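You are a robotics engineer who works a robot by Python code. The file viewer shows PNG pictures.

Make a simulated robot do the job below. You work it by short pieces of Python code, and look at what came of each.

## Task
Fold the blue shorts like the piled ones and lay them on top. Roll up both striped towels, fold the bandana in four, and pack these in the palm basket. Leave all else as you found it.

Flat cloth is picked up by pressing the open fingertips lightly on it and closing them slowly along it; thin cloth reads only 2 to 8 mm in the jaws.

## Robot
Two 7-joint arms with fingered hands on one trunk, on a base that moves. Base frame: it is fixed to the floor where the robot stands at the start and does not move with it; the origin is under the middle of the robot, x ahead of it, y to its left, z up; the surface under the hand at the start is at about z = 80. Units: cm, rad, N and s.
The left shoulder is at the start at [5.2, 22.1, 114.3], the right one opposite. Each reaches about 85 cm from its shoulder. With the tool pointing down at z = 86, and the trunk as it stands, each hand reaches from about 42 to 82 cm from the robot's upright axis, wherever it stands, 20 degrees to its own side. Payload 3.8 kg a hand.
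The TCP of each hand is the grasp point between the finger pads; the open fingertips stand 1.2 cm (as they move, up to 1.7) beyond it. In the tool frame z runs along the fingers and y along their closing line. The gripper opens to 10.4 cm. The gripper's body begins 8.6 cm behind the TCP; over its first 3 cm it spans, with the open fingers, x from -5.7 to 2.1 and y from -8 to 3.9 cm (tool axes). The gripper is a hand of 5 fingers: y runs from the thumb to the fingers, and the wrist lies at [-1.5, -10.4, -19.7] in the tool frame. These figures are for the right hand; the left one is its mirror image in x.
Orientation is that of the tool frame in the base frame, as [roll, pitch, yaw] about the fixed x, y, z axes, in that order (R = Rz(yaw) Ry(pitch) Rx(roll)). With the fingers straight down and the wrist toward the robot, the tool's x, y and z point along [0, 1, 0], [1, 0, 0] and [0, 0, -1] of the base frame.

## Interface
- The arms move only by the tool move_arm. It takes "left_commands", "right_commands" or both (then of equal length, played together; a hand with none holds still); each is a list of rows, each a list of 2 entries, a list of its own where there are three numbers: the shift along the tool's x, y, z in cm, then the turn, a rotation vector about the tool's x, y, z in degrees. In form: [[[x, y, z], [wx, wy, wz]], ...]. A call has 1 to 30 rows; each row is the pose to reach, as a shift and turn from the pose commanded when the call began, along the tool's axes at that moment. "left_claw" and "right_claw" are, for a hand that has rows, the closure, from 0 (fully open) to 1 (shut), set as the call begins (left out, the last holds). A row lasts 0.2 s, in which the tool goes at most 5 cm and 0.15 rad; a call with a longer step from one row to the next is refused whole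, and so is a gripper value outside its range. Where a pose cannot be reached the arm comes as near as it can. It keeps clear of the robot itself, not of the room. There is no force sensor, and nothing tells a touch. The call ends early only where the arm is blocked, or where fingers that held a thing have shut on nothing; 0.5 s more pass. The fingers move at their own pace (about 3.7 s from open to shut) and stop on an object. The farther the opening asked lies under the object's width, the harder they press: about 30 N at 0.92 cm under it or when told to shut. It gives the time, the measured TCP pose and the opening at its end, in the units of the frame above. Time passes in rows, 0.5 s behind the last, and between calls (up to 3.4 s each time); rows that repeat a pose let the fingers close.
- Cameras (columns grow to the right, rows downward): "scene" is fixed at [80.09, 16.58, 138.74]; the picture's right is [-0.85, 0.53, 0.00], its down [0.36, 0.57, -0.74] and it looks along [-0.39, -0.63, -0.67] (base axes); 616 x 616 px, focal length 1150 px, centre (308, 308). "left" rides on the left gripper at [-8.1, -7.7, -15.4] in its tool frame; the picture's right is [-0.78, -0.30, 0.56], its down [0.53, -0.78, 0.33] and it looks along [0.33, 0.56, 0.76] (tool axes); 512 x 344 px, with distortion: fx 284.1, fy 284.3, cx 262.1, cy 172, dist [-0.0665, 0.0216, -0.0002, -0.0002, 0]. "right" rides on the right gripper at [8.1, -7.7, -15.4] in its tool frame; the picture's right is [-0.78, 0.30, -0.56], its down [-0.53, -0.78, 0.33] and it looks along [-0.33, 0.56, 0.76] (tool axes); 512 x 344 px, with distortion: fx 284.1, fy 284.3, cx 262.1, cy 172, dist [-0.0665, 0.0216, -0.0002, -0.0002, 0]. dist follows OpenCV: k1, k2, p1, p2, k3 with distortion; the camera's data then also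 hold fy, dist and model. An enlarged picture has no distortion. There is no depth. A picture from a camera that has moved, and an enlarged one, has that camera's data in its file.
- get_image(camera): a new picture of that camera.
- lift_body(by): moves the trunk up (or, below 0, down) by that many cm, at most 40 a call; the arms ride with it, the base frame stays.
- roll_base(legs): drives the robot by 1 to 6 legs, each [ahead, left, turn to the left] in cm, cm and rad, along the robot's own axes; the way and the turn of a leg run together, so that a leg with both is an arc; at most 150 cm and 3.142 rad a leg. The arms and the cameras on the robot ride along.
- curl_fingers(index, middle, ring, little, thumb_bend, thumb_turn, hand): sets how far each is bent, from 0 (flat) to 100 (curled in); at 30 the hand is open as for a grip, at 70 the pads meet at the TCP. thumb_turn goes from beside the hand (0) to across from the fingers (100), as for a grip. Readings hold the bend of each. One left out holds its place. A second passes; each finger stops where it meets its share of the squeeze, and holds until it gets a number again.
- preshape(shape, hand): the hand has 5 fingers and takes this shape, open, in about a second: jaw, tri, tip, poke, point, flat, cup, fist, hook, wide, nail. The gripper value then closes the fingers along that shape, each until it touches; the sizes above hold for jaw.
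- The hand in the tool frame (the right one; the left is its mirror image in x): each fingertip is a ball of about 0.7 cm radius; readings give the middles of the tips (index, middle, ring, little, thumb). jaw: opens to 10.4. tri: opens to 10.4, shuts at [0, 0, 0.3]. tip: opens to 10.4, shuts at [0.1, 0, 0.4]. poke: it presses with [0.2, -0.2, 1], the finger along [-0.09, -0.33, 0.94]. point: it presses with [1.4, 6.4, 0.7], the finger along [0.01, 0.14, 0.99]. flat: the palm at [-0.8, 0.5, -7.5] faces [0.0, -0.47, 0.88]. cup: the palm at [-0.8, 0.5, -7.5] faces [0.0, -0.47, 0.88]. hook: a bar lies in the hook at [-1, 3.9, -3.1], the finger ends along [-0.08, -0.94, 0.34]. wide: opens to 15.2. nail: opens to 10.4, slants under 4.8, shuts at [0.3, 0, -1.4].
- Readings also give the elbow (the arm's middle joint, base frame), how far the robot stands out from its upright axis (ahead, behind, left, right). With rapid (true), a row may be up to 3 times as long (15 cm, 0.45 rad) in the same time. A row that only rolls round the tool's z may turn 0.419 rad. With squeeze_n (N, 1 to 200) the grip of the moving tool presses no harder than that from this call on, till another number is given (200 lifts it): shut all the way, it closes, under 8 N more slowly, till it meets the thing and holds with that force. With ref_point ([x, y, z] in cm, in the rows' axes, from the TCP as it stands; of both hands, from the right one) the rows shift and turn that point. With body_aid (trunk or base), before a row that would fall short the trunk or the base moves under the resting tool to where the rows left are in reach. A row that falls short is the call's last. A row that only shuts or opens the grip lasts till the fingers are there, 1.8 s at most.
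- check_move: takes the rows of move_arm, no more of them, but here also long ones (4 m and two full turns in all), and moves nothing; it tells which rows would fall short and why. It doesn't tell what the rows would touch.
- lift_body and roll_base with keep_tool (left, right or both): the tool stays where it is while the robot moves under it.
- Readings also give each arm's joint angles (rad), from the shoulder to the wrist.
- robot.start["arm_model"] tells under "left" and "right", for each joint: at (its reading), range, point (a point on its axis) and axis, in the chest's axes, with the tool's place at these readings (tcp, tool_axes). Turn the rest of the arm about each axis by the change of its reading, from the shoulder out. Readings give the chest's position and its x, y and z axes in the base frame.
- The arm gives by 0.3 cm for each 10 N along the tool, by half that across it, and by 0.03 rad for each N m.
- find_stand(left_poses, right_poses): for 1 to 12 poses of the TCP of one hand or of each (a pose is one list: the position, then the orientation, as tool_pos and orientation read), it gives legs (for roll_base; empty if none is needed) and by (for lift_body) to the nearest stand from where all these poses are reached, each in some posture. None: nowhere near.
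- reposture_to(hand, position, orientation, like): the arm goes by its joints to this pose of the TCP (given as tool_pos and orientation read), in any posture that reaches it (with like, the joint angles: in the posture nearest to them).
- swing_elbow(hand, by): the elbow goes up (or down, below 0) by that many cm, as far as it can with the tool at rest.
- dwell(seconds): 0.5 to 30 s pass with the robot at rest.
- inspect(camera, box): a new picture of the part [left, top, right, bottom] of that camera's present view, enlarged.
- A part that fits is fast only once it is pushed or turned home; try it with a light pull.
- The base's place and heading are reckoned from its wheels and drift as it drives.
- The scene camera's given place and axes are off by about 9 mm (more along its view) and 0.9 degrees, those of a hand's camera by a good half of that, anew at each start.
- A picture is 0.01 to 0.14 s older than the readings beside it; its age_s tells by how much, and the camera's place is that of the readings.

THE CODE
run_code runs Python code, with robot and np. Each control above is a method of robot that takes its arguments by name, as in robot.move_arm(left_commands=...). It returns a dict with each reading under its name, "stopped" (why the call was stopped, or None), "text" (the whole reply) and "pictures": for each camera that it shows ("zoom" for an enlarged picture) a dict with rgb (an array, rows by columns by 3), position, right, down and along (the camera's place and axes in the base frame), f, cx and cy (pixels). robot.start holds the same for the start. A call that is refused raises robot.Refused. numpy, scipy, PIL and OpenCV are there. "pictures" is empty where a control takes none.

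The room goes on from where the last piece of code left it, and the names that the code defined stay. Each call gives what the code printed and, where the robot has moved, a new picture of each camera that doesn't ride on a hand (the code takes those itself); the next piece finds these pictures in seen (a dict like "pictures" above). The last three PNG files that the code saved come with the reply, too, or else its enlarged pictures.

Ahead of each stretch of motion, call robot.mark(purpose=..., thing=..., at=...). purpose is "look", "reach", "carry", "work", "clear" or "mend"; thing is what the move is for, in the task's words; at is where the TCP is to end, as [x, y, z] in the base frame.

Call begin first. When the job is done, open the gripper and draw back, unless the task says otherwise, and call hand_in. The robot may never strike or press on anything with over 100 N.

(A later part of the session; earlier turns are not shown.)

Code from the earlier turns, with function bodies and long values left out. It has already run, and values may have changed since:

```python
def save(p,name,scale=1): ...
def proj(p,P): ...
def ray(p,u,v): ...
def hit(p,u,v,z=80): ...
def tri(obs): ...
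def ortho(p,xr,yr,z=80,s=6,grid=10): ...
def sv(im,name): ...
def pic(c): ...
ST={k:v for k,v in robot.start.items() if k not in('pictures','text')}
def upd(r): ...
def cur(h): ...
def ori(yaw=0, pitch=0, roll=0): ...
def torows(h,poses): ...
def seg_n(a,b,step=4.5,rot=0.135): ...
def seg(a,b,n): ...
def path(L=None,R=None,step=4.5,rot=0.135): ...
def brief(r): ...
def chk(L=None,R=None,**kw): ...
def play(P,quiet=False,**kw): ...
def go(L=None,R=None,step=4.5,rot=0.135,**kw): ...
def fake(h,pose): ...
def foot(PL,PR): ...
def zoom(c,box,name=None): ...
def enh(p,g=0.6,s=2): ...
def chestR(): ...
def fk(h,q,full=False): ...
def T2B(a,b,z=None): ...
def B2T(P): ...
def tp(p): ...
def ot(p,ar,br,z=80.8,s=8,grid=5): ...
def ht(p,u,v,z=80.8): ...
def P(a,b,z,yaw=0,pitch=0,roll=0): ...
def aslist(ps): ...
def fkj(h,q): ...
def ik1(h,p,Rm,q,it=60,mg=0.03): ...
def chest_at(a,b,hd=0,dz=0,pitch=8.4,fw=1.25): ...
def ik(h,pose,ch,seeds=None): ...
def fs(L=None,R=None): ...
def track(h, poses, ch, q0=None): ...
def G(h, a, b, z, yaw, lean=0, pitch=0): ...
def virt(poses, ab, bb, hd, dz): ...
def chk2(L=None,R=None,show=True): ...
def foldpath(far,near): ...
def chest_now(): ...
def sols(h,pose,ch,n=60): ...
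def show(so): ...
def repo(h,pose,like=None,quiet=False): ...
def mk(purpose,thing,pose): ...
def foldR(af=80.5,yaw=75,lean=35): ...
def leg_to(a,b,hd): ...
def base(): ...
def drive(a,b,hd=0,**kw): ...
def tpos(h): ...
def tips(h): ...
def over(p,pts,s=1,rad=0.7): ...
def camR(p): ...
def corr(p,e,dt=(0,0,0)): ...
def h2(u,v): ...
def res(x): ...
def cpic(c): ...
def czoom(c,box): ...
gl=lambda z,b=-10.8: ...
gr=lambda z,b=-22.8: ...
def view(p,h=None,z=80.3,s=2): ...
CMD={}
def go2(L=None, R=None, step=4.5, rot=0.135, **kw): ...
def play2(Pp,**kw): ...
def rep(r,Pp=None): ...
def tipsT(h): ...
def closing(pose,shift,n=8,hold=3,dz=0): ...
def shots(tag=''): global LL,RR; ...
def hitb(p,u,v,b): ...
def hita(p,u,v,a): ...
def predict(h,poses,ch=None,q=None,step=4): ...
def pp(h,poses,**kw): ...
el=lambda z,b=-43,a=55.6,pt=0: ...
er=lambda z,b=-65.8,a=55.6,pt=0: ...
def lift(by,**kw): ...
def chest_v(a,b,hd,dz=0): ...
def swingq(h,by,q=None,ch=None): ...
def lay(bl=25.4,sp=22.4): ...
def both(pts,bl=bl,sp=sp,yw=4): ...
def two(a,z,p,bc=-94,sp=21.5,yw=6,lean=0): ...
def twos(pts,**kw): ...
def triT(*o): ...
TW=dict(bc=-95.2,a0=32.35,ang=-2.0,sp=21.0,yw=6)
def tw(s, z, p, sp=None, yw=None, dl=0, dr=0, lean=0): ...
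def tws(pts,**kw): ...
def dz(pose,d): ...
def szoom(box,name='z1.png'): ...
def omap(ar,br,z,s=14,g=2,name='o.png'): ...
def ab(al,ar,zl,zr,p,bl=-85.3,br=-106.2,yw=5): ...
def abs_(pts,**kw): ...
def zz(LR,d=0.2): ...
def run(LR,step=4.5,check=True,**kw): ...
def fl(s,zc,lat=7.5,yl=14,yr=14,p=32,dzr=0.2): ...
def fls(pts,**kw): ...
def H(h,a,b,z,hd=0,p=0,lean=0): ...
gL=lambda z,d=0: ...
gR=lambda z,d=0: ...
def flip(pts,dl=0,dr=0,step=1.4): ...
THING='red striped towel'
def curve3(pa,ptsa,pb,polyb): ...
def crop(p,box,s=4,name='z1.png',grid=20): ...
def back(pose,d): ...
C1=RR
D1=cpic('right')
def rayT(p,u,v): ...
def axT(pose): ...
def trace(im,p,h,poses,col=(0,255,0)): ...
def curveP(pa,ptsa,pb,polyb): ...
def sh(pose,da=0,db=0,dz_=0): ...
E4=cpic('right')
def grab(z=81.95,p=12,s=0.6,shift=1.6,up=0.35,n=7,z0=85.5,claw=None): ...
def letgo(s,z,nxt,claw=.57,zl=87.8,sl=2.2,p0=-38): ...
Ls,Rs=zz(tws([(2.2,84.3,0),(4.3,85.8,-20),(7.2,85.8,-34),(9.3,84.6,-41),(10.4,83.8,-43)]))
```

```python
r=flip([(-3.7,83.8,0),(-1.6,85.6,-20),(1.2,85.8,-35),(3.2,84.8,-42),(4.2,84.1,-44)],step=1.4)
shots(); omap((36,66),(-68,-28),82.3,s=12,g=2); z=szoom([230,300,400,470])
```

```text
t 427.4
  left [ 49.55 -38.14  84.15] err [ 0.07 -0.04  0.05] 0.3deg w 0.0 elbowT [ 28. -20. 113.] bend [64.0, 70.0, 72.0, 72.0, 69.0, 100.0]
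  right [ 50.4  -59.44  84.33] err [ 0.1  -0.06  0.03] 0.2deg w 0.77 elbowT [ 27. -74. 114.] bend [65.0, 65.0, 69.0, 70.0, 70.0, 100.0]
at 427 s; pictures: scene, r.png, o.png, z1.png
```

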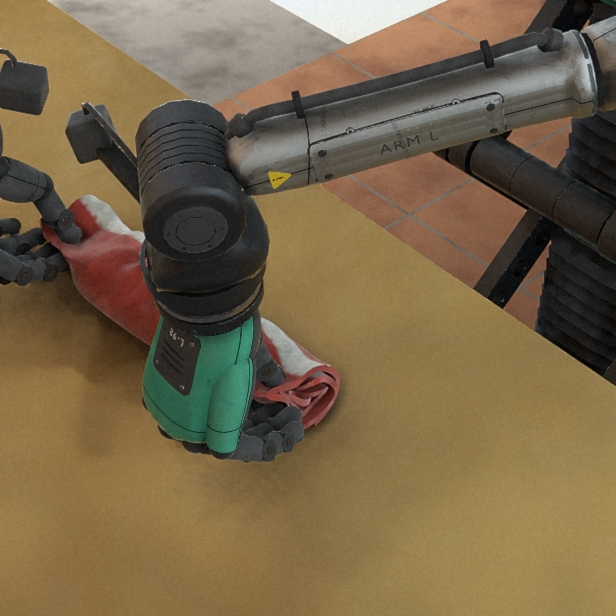

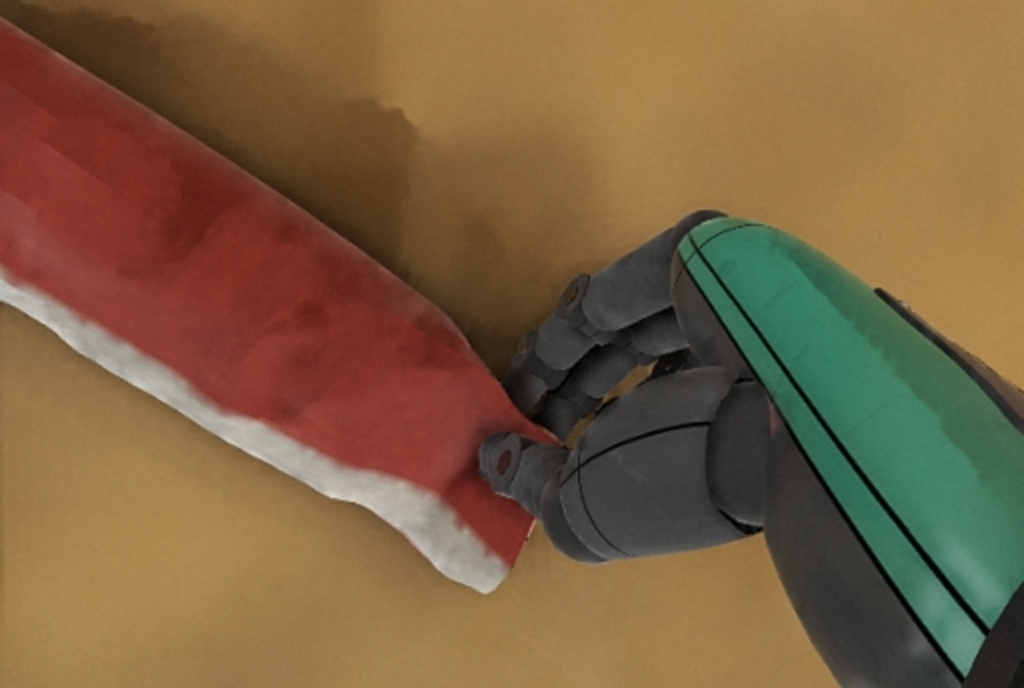

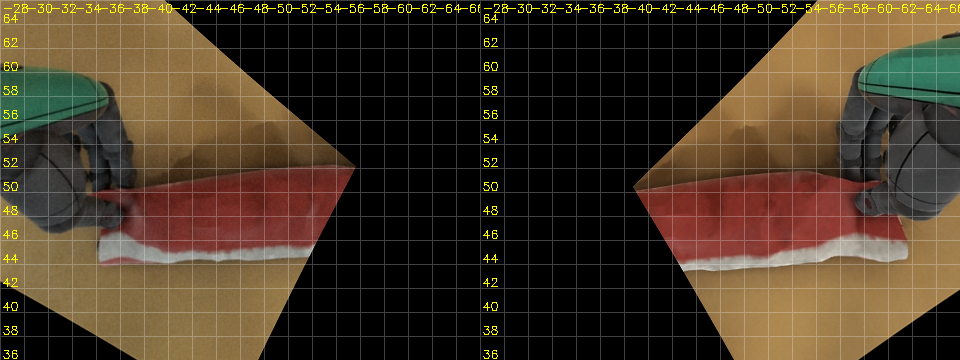

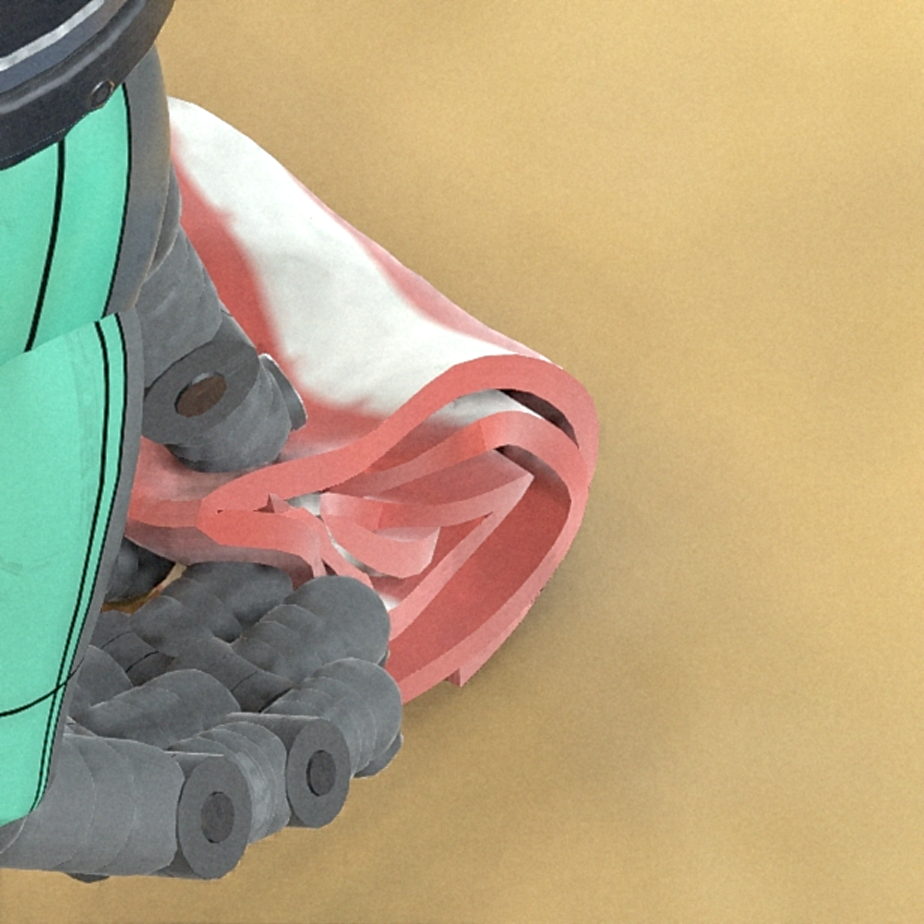

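```python
r0=CMD['right']
Ls=[tw(*p)[0] for p in [(5.3,84.35,-38),(7.2,84.8,-27),(6.8,88.3,-12)]]+[H('left',52,-33,97,0,5),H('left',52,-28,101,5,15)]
Rs=[r0,r0,r0,sh(r0,-2.5,-14,-0.1),sh(r0,-4.5,-27,-0.2)]
pp('right',Rs[3:])
mk('carry',THING,Rs[-1])
r=run((Ls,Rs),step=[.3,.8,1.6,2.4,2.0],left_claw=.57)
shots()
```

```text
right [([24, -85, 115], True), ([21, -89, 115], True)] q [ 1.65  0.81 -1.9   0.95  1.82 -1.39 -0.01]
t 432.5
  left [ 52.06 -28.03 101.09] err [ 0.06 -0.03  0.09] 0.3deg w 4.56 elbowT [ 16.  -2. 121.] bend [53.0, 53.0, 53.0, 53.0, 51.0, 100.0]
  right [ 45.78 -86.48  84.11] err [-0.03 -0.09  0.01] 0.2deg w 0.77 elbowT [ 21. -89. 115.] bend [65.0, 65.0, 69.0, 70.0, 70.0, 100.0]
at 433 s; pictures: scene, l.png, r.png
```

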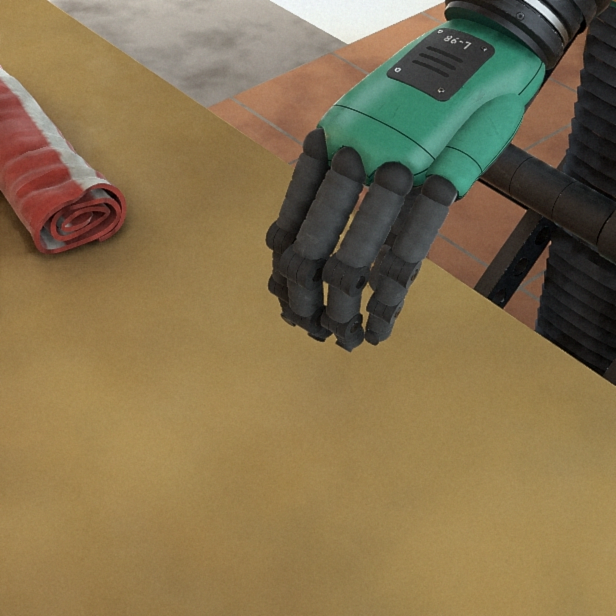

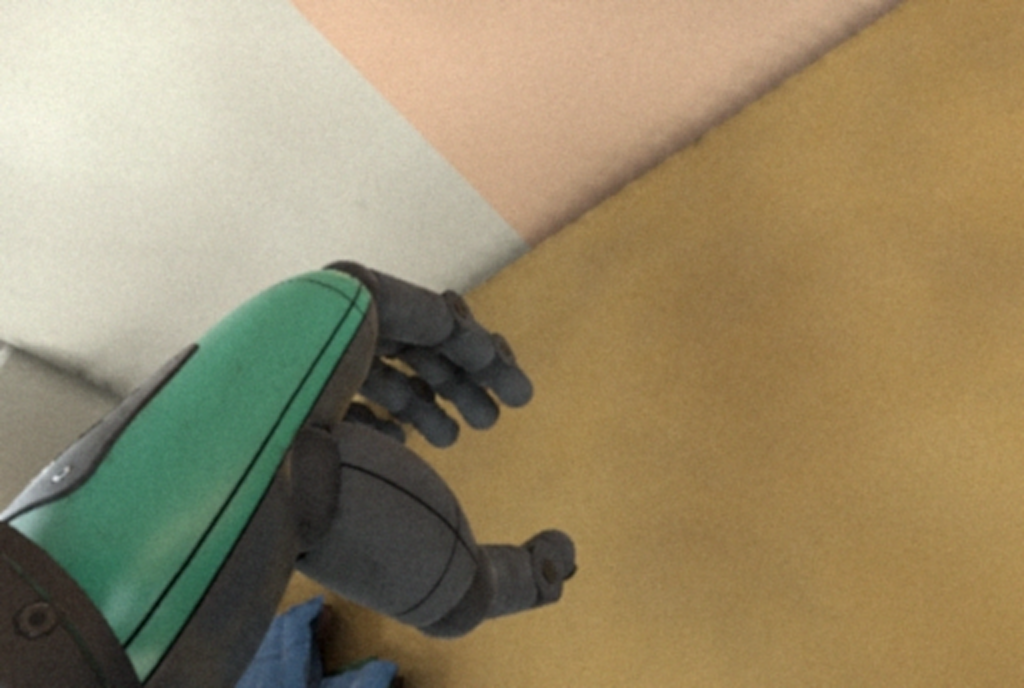

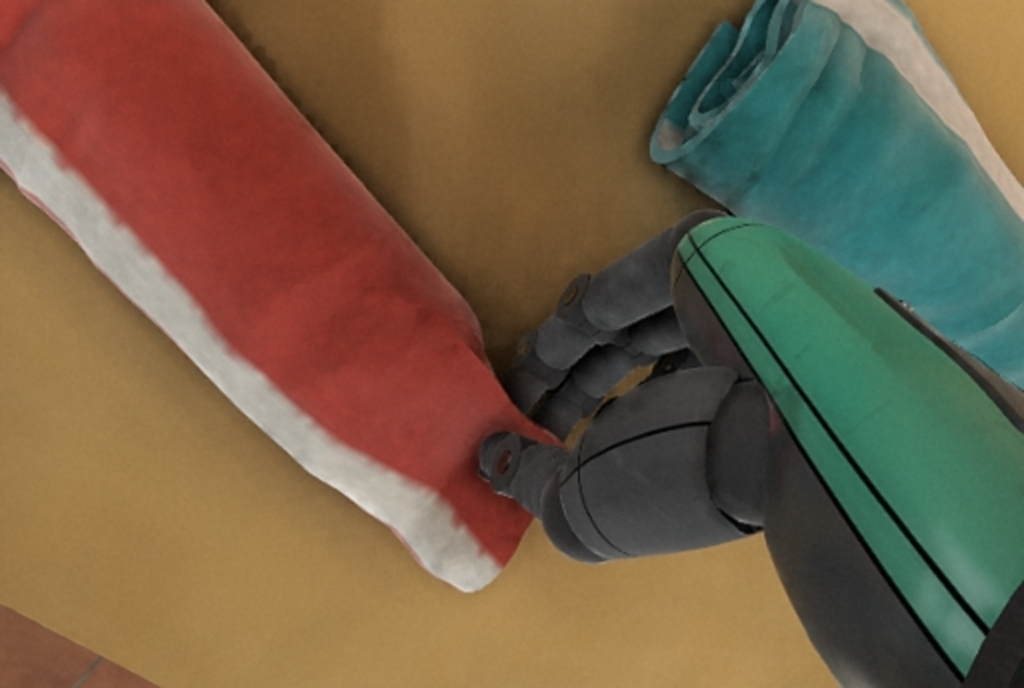

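```python
Rs=[H('right',46.7,-86.4,84.5,5,-38),H('right',48.1,-86.3,85.3,5,-26),H('right',47.8,-85.5,89.5,5,-10),H('right',50,-72,100,25,15)]
mk('clear',THING,Rs[-1])
r=run((None,Rs),step=[.3,.7,1.6,4],right_claw=.57)
print('ball',triT((C1,367,385),(E4,775,105)),'tail',triT((D1,322,357),(E4,700,125)))
shots()
```

```text
t 436.1
  left [ 52.07 -28.07 101.05] err [ 0.07 -0.07  0.05] 0.2deg w 4.56 elbowT [ 16.  -2. 121.] bend [53.0, 53.0, 53.0, 53.0, 51.0, 100.0]
  right [ 49.97 -72.   100.04] err [-0.03 -0.    0.04] 0.2deg w 4.44 elbowT [  9. -97. 118.] bend [53.0, 53.0, 53.0, 53.0, 54.0, 100.0]
ball (array([77.36,  9.82, 85.28]), array([0.45, 0.45])) tail (array([75.98, 30.19, 78.46]), array([0.09, 0.09]))
at 436 s; pictures: scene, l.png, r.png
```

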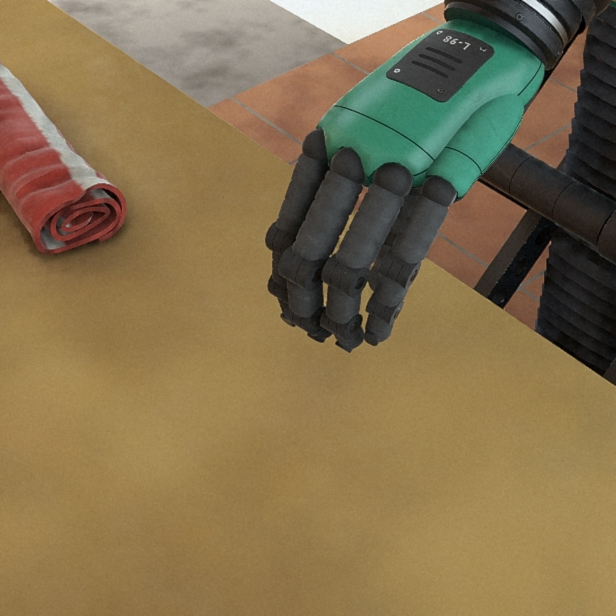

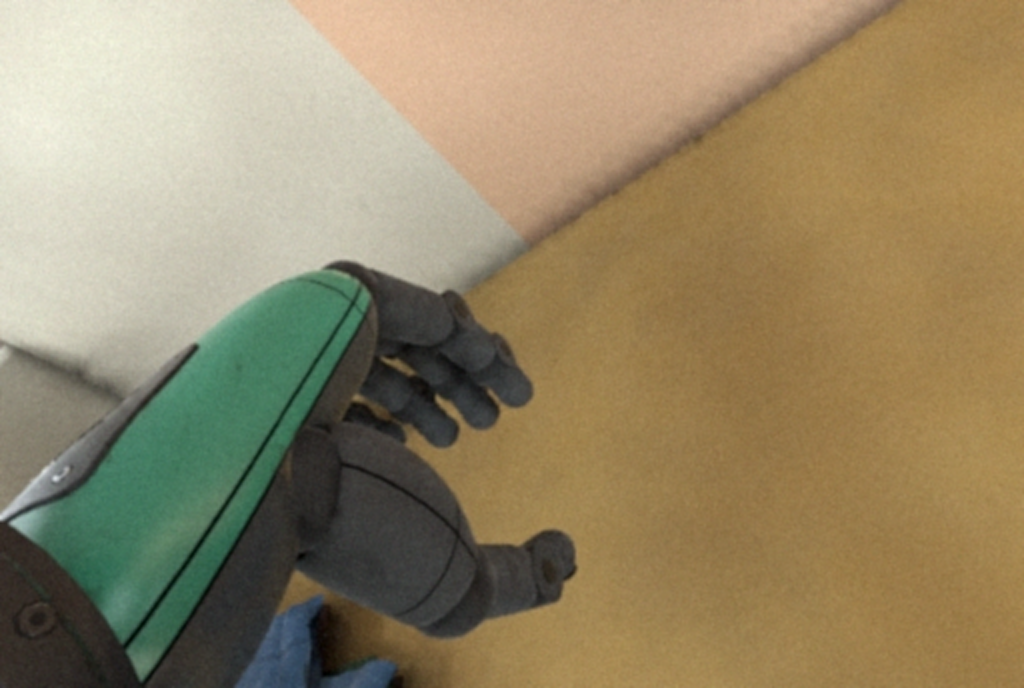

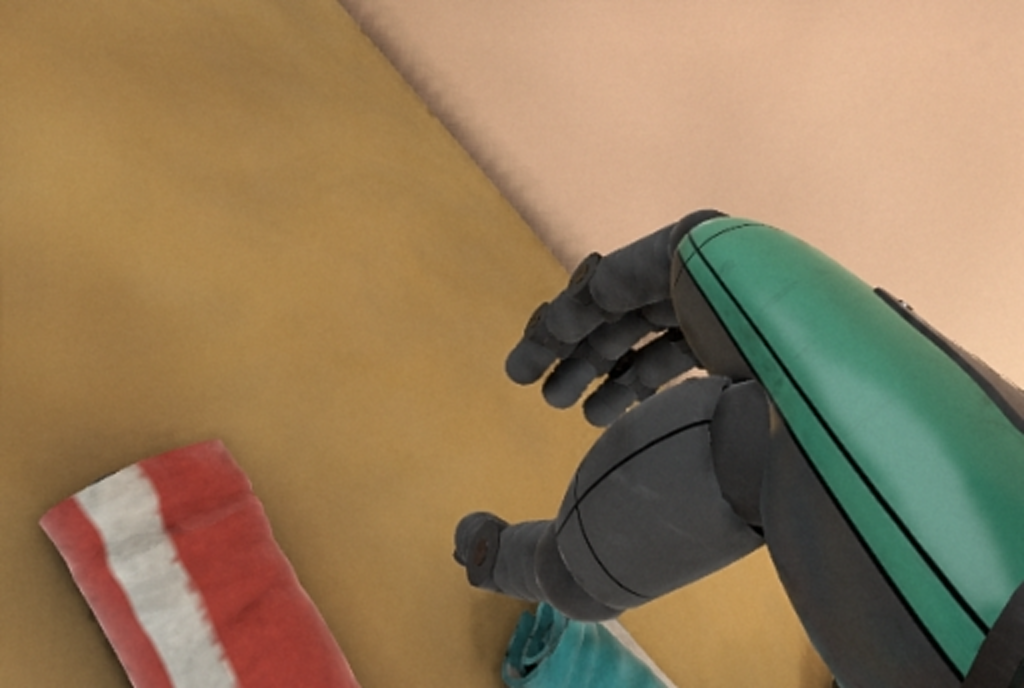

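```python
THING='bandana'
ch=chest_v(2.5,-12,0)
way=[H('left',66,14,101,0,12),H('left',70,23,100,0,10)]
pp('left',way,ch=ch)
mk('reach',THING,T2B(74,20,90))
r=drive(2.5,-12,0); CMD.clear(); print(tpos('left'),tpos('right'))
F0=cpic('left'); G0=cpic('right'); sv(view(F0),'l.png'); sv(view(G0),'r.png')
```

```text
left [([24, 33, 121], True), ([25, 33, 120], True)] q [ 1.93  1.01 -1.88  1.39  1.33 -0.74  0.55]
leg [7.790e+00 3.563e+01 1.000e-02] -> base (np.float64(2.68), np.float64(-12.12), np.float64(-0.29)) t 438.6 stopped None
[ 59.92   7.88 101.12] [ 58.28 -36.06 100.  ]
at 439 s; pictures: scene, l.png, r.png
```

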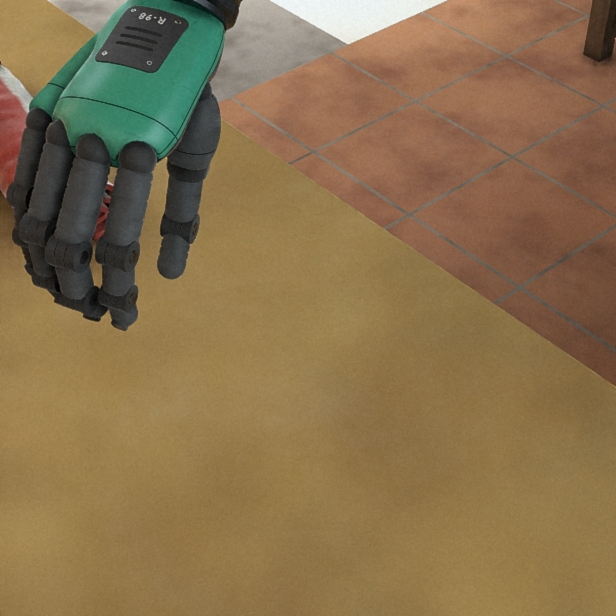

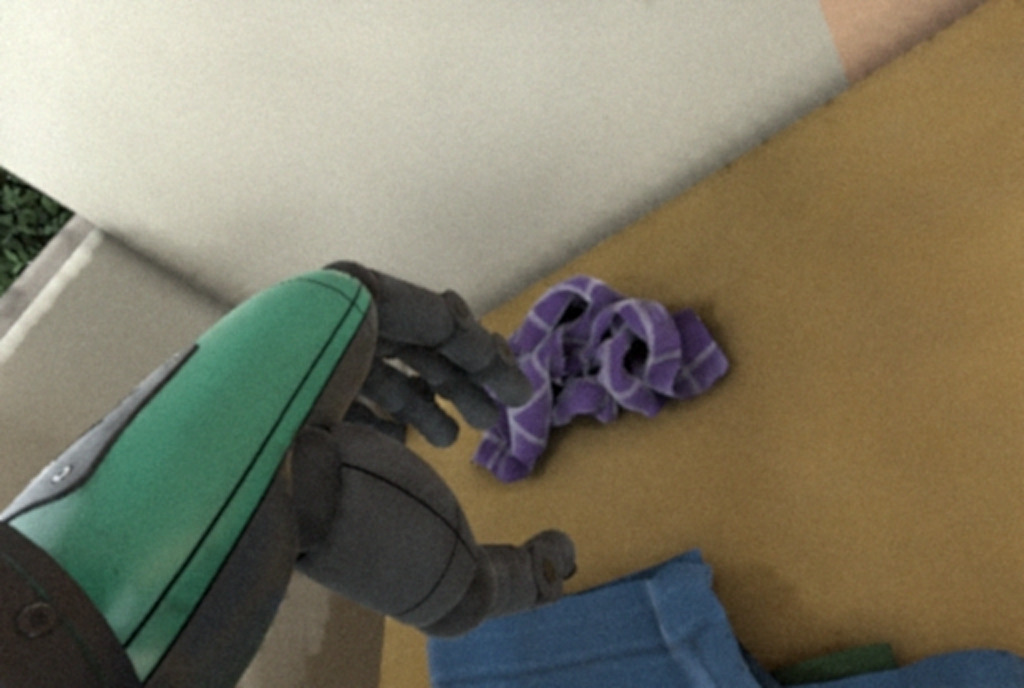

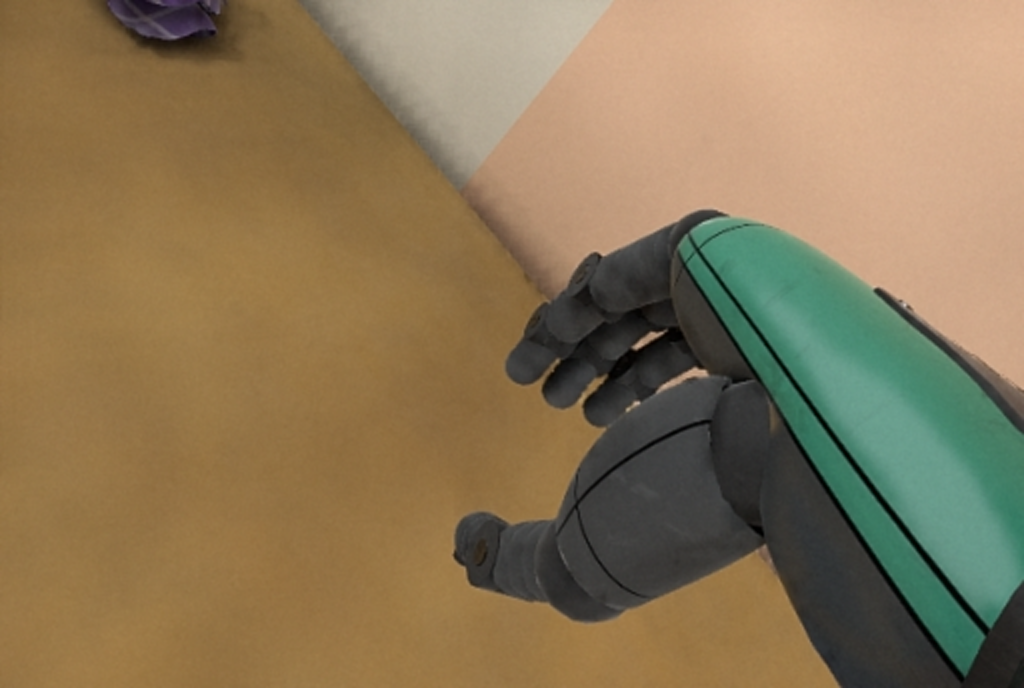

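```python
Z0=czoom('left',[225,125,375,255]); sv(enh(Z0,0.6,1.4),'z1.png')
way=[H('left',66,15,99,0,13),H('left',71,22,96,0,14)]
pp('left',way)
r=run((way,None),step=3.5)
F1=cpic('left'); sv(view(F1),'l.png')
Z1=czoom('left',[250,80,490,300]); sv(enh(Z1,0.6,1.6),'z2.png')
```

```text
left [([24, 34, 120], True), ([25, 33, 119], True)] q [ 1.87  1.   -1.93  1.42  1.15 -0.59  0.73]
t 440.3
  left [71.01 22.22 95.95] err [ 0.01  0.22 -0.05] 0.2deg w 4.56 elbowT [ 25.  33. 118.] bend [53.0, 53.0, 53.0, 53.0, 51.0, 100.0]
  right [ 58.3  -35.85 100.01]  w 4.44 elbowT [ 17. -62. 118.] bend [53.0, 53.0, 53.0, 53.0, 54.0, 100.0]
at 440 s; pictures: scene, z1.png, l.png, z2.png
```

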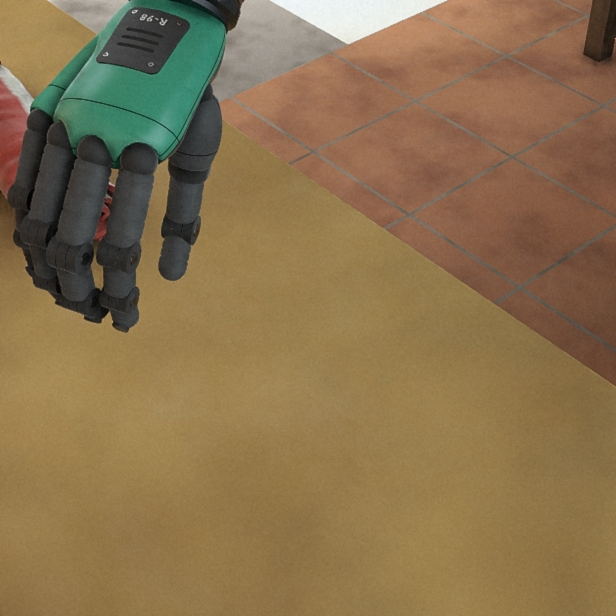

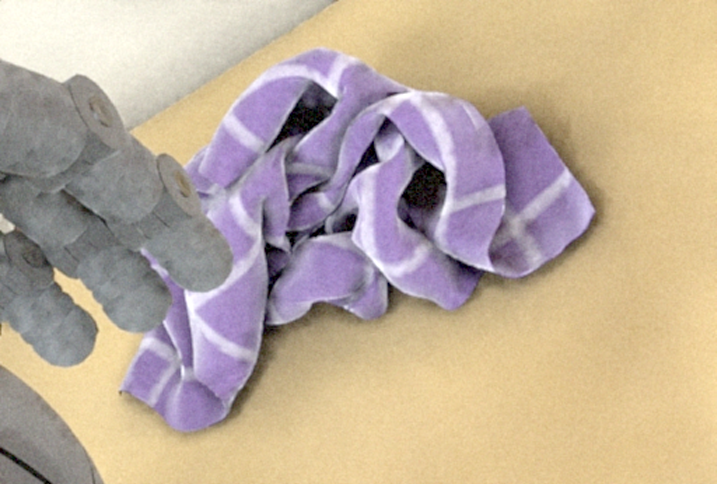

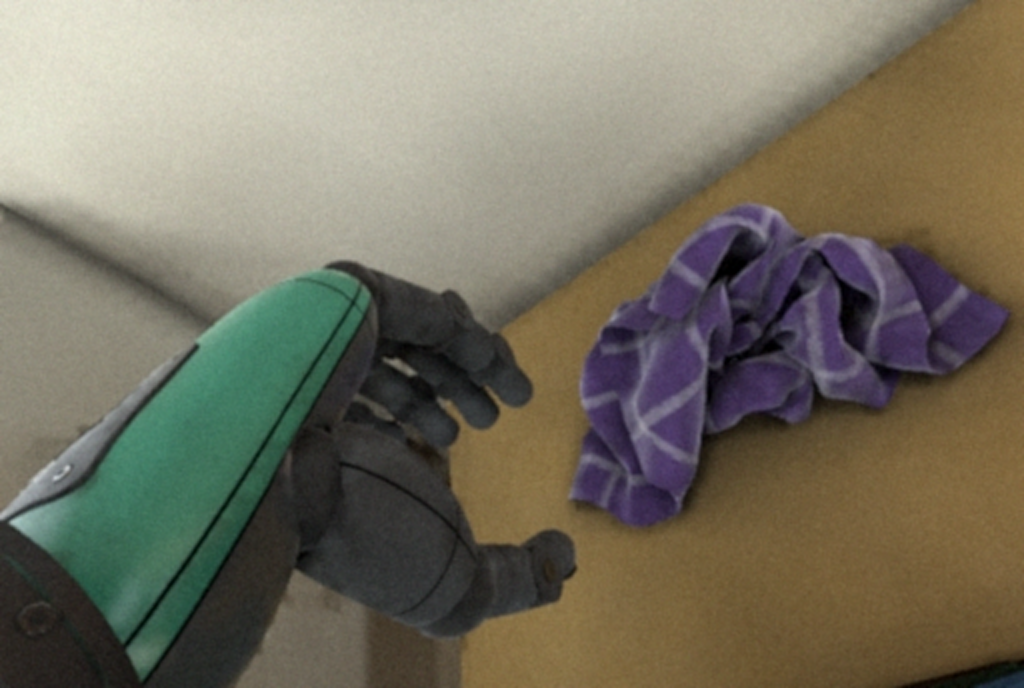

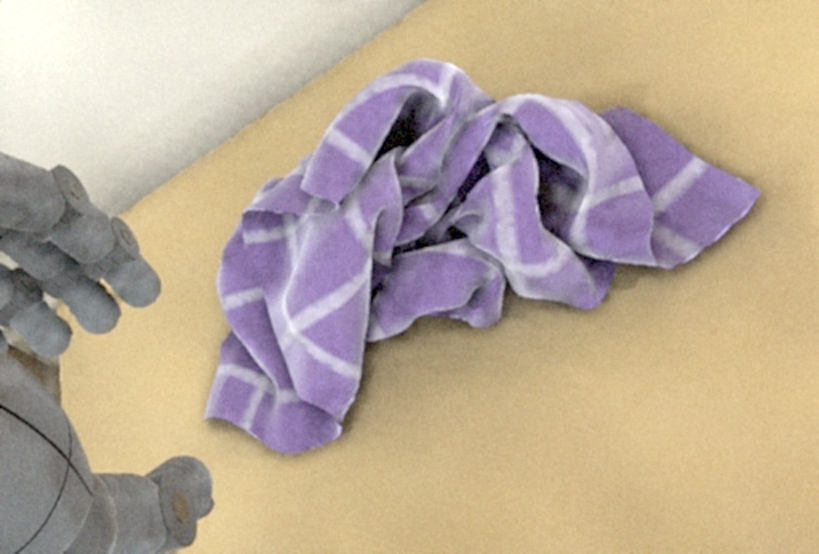

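```python
def trz(*o):
    X,e=tri(list(o)); return B2T(X).round(1).tolist(),np.round(e,2).tolist()
def zz0(u,v): return (Z0,u/1.4,v/1.4)
def zz1(u,v): return (Z1,u/1.6,v/1.6)
print(Z0['rgb'].shape,Z1['rgb'].shape)
for n,p,q in [('A',(120,391),(205,418)),('A line1',(143,345),(219,369)),('A line2',(155,403),(246,425)),('A cross',(172,362),(261,387)),('B',(594,211),(759,193)),('B line far',(567,174),(701,161)),('B line near',(534,268),(692,253)),('B cross',(512,228),(652,217)),('B far end',(526,108),(627,107)),('C',(491,268),(655,262)),('C line',(505,191),(642,184)),('C other',(440,246),(572,240)),('D',(212,176),(303,188)),('D line',(228,118),(329,137)),('top',(345,58),(452,68)),('E',(452,308),(593,308)),('F',(232,402),(343,415))]:
    print(n,trz(zz0(*p),zz1(*q)))
```

```text
(346, 512, 3) (346, 512, 3)
A ([79.7, 29.1, 80.2], [0.01, 0.01])
A line1 ([82.0, 27.6, 80.1], [0.11, 0.11])
A line2 ([78.3, 27.1, 79.9], [0.07, 0.07])
A cross ([79.4, 25.3, 80.6], [0.01, 0.01])
B ([76.1, 3.9, 80.9], [0.01, 0.01])
B line far ([78.5, 4.3, 80.9], [0.04, 0.04])
B line near ([75.3, 6.9, 80.6], [0.11, 0.11])
B cross ([77.2, 7.1, 81.1], [0.09, 0.09])
B far end ([82.2, 4.7, 81.6], [0.02, 0.02])
C ([75.2, 8.2, 81.8], [0.02, 0.02])
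C line ([78.2, 6.6, 82.0], [0.0, 0.0])
C other ([77.4, 9.9, 81.8], [0.13, 0.13])
D ([83.4, 17.8, 86.7], [0.29, 0.29])
D line ([83.8, 15.5, 88.3], [0.02, 0.02])
top ([84.1, 9.7, 87.5], [0.02, 0.02])
E ([75.4, 10.7, 80.2], [0.01, 0.01])
F ([75.9, 22.0, 80.5], [0.15, 0.15])
at 440 s; pictures: none, as the robot has not moved
```

```python
print(B2T(ST['chest position']).round(1))
for hd,p,le in [(0,5,0),(0,10,0),(0,14,0),(20,8,0),(20,8,-15),(40,5,-20),(-20,8,15),(-30,8,20)]:
    g=H('left',77.0,5.4,81.3,hd,p,le)
    t=chk2([H('left',74,8,90,hd,p,le),g],None,False); print(hd,p,le,t[:150])
sv(np.hstack([ot(Z0,(70,88),(-2,16),80.9,30,2),ot(Z1,(70,88),(-2,16),80.9,30,2)]),'o.png')
```

```text
[  3.2 -12.  116.8]
0 5 0 every row is in reach
0 10 0 every row is in reach
0 14 0 every row is in reach
20 8 0 every row is in reach
20 8 -15 every row is in reach
40 5 -20 every row is in reach
-20 8 15 every row is in reach
-30 8 20 every row is in reach
at 440 s; pictures: scene, o.png
```

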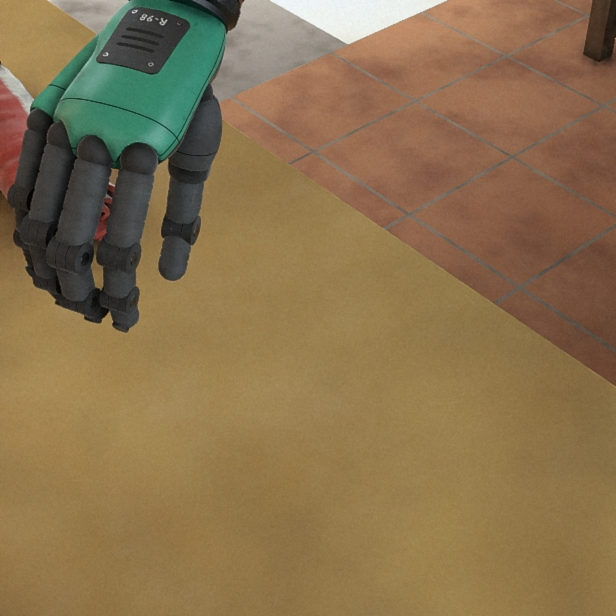

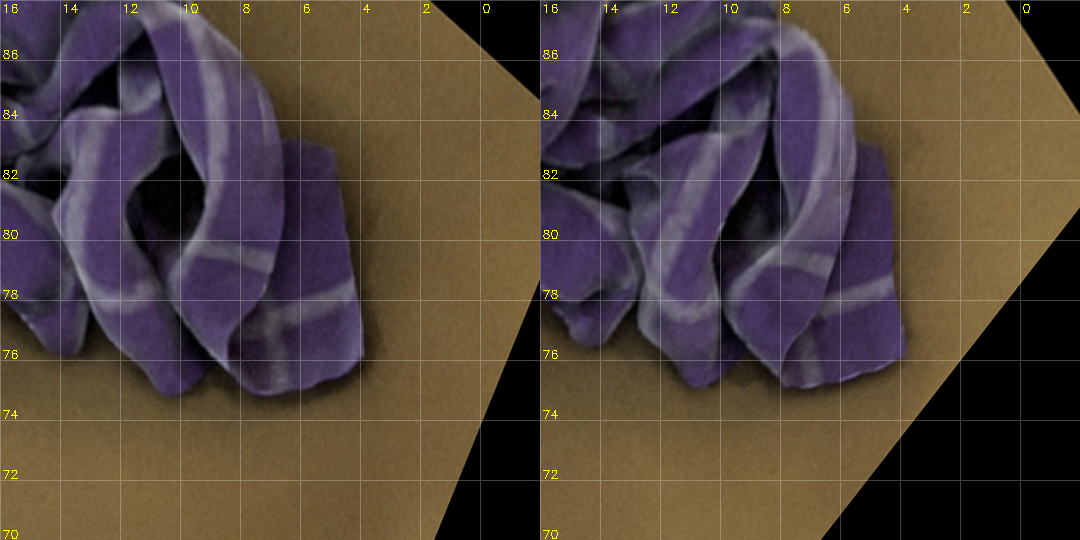

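```python
mk('reach',THING,T2B(77,5.3,81.3))
r=upd(robot.preshape(shape='tip',hand='left'))
c=cur('left'); print((c[1].inv().apply(tips('left')-c[0])).round(2)); rep(r)
F2=cpic('left'); sv(view(F2),'l.png')
```

```text
[[ 0.01  5.8   0.2 ]
 [ 0.94 -0.39 -4.3 ]
 [ 2.53 -0.81 -5.09]
 [ 3.79 -0.89 -5.5 ]
 [-0.04 -5.73  0.22]]
t 441.2
  left [71.06 22.24 95.96] err [ 0.06  0.24 -0.04] 0.2deg w 9.25 elbowT [ 25.  33. 118.] bend [31.0, 91.0, 92.0, 92.0, 34.0, 98.0]
  right [ 58.33 -35.84  99.99]  w 4.44 elbowT [ 17. -62. 118.] bend [53.0, 53.0, 53.0, 53.0, 54.0, 100.0]
at 441 s; pictures: scene, l.png
```

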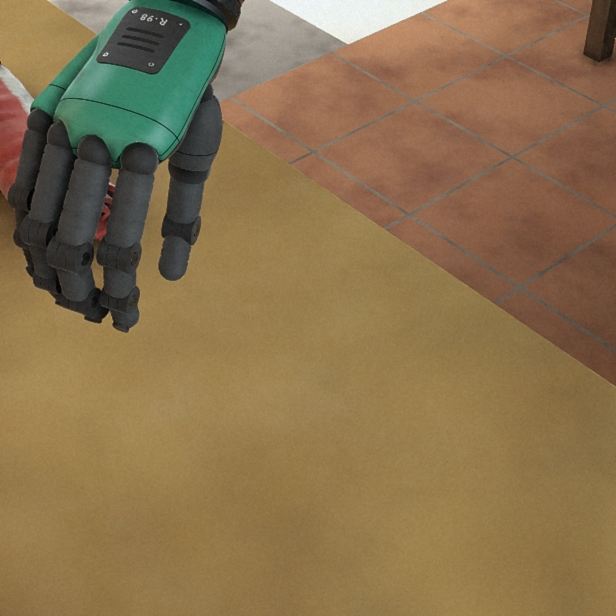

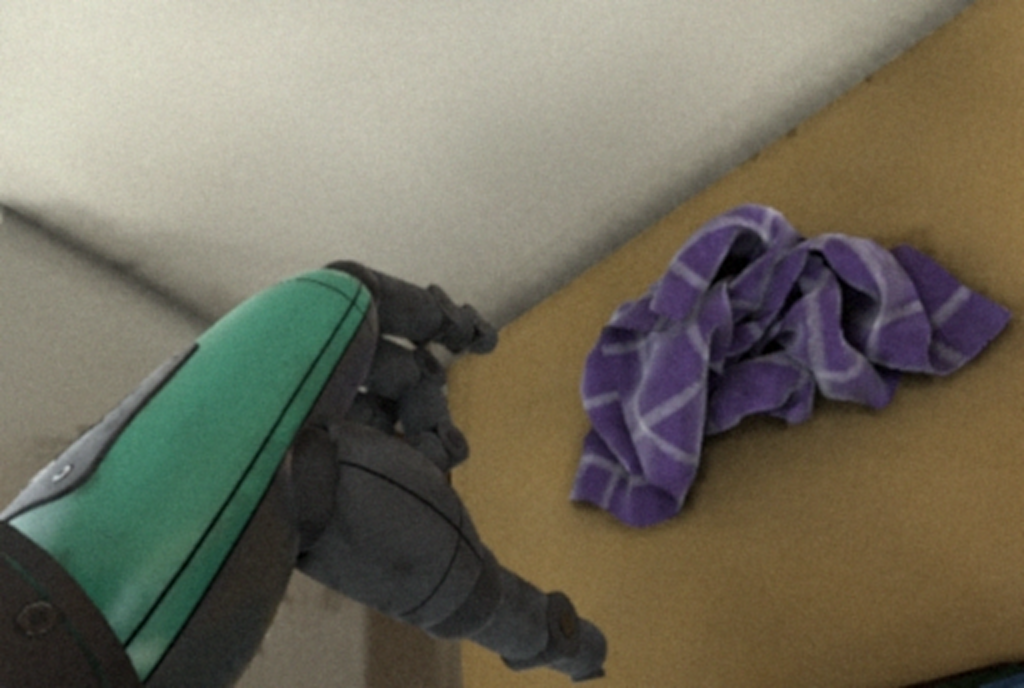

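```python
way=[H('left',73.5,11,93,0,8),H('left',76.2,4.6,87.5,0,3)]
r=run((way,None),step=1.7,left_claw=.66)
F3=cpic('left'); sv(view(F3,'left',80.5),'l.png'); Z3=czoom('left',[240,150,400,320]); sv(enh(Z3,0.6,1.5),'z1.png')
c=cur('left'); print((c[1].inv().apply(tips('left')-c[0])).round(2))
sv(ot(F3,(70,88),(-2,16),80.8,30,2),'o.png')
```

```text
t 444.7
  left [76.2   4.8  87.42] err [-0.    0.2  -0.08] 0.4deg w 3.42 elbowT [ 35.  19. 115.] bend [56.0, 93.0, 95.0, 96.0, 57.0, 100.0]
  right [ 58.32 -35.82 100.01]  w 4.44 elbowT [ 17. -61. 118.] bend [53.0, 53.0, 53.0, 53.0, 54.0, 100.0]
[[-0.05  2.47  0.45]
 [ 0.85 -0.41 -4.69]
 [ 2.56 -0.71 -5.59]
 [ 3.72 -0.76 -6.15]
 [ 0.03 -2.53  0.23]]
at 445 s; pictures: scene, l.png, z1.png, o.png
```

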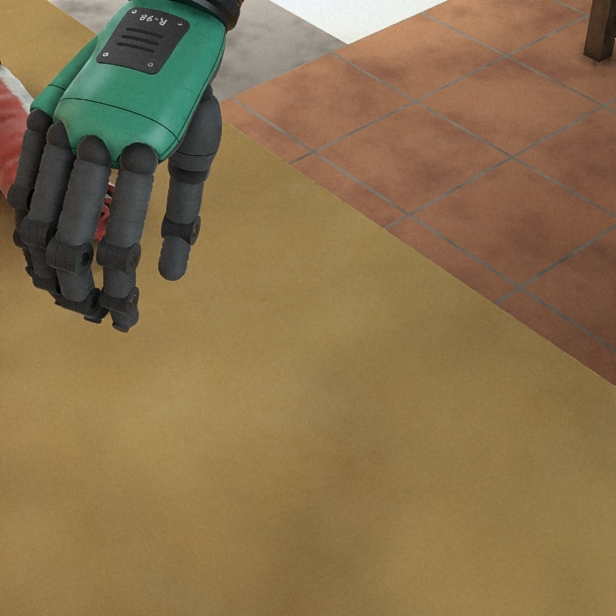

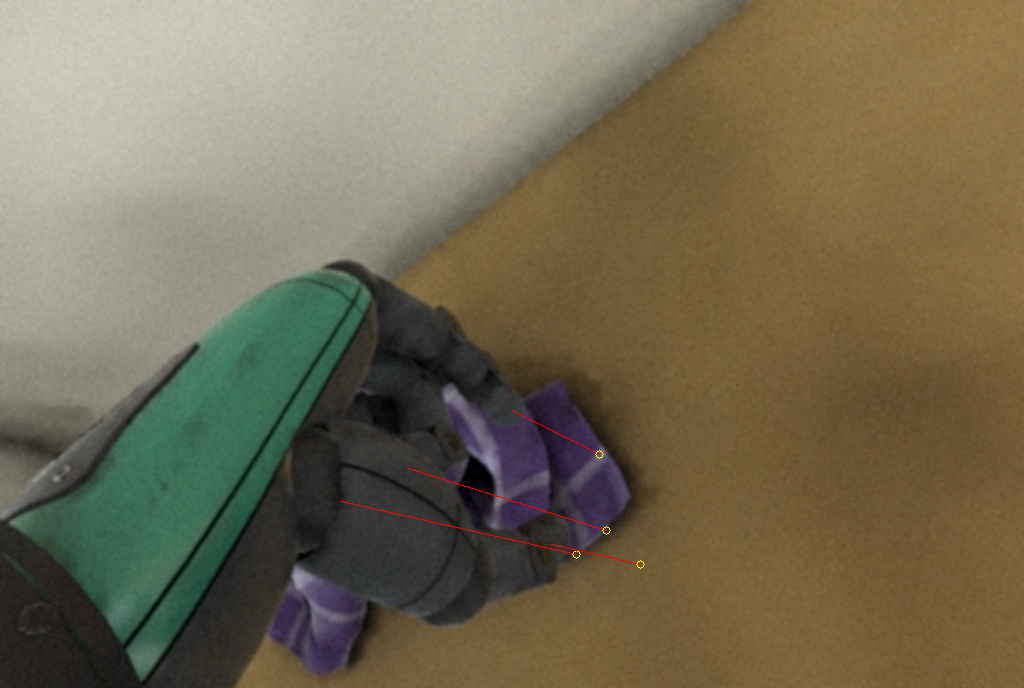

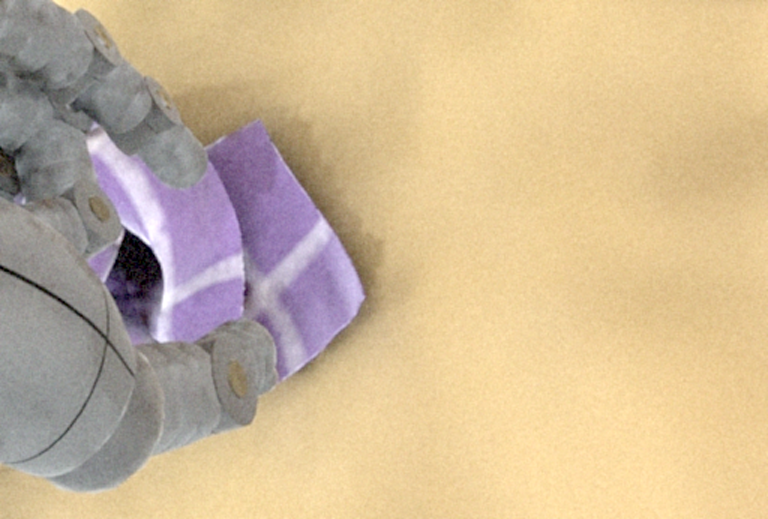

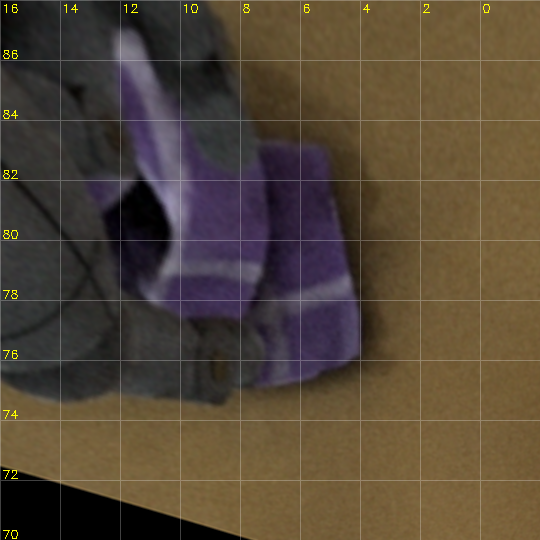

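```python
gp=H('left',77.05,5.25,81.0,0,4)
r=run(([H('left',77.0,5.0,84,0,4),dz(gp,0.9),gp],None),step=[2,1.3,0.5])
F4=cpic('left'); sv(view(F4),'l.png'); Z4=czoom('left',[220,150,350,300]); sv(enh(Z4,0.6,1.5),'z1.png'); print(tipsT('left')[[0,4]])
```

```text
t 446.3
  left [77.06  5.37 81.45] err [0.01 0.12 0.45] 0.4deg w 3.5 elbowT [ 35.  16. 110.] bend [56.0, 93.0, 95.0, 96.0, 57.0, 100.0]
  right [ 58.21 -35.88 100.05]  w 4.44 elbowT [ 17. -61. 118.] bend [53.0, 53.0, 53.0, 53.0, 54.0, 100.0]
[[79.55  5.31 81.17]
 [74.51  5.51 80.93]]
at 446 s; pictures: scene, l.png, z1.png
```

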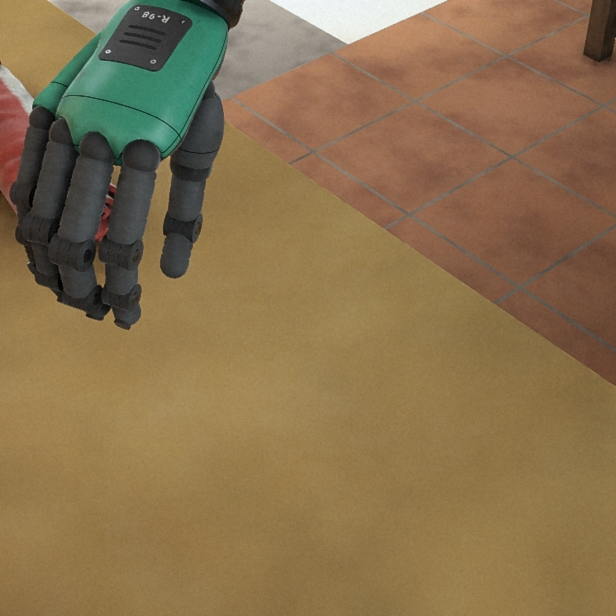

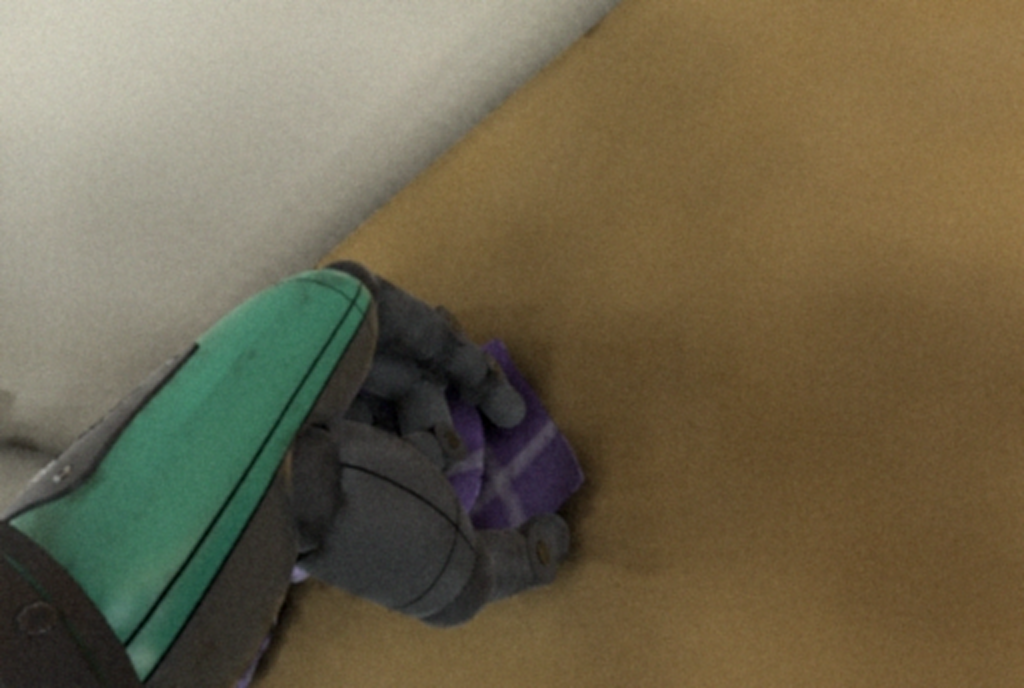

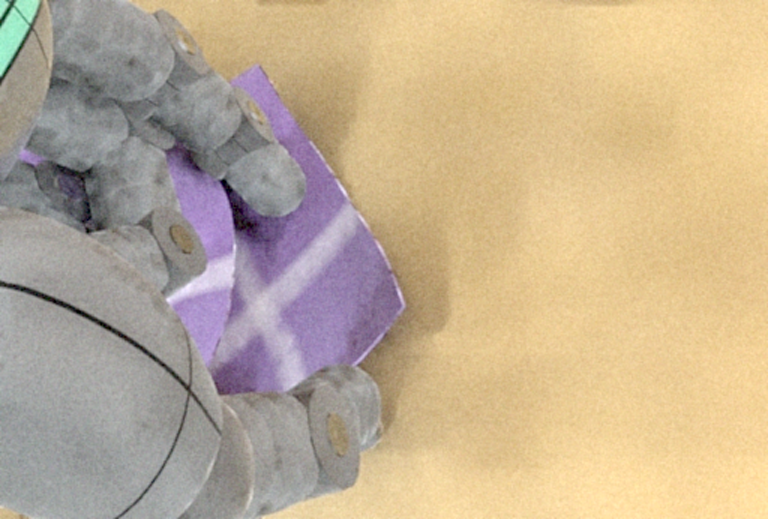

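```python
g2=H('left',77.05,5.25,81.05,0,2)
r=play2({'left':closing(g2,0.9,6,2,0.05)},left_claw=1)
F4=cpic('left'); sv(view(F4),'l.png'); Z4=czoom('left',[220,150,350,300]); sv(enh(Z4,0.6,1.5),'z1.png'); print(tipsT('left')[[0,4]])
```

```text
t 448.4
  left [77.91  5.37 81.39] err [-0.04  0.12  0.29] 0.3deg w 0.0 elbowT [ 36.  12. 110.] bend [70.0, 93.0, 95.0, 96.0, 70.0, 100.0]
  right [ 58.2  -35.88 100.06]  w 4.44 elbowT [ 17. -61. 118.] bend [53.0, 53.0, 53.0, 53.0, 54.0, 100.0]
[[78.25  5.18 80.95]
 [77.08  5.35 80.89]]
at 449 s; pictures: scene, l.png, z1.png
```

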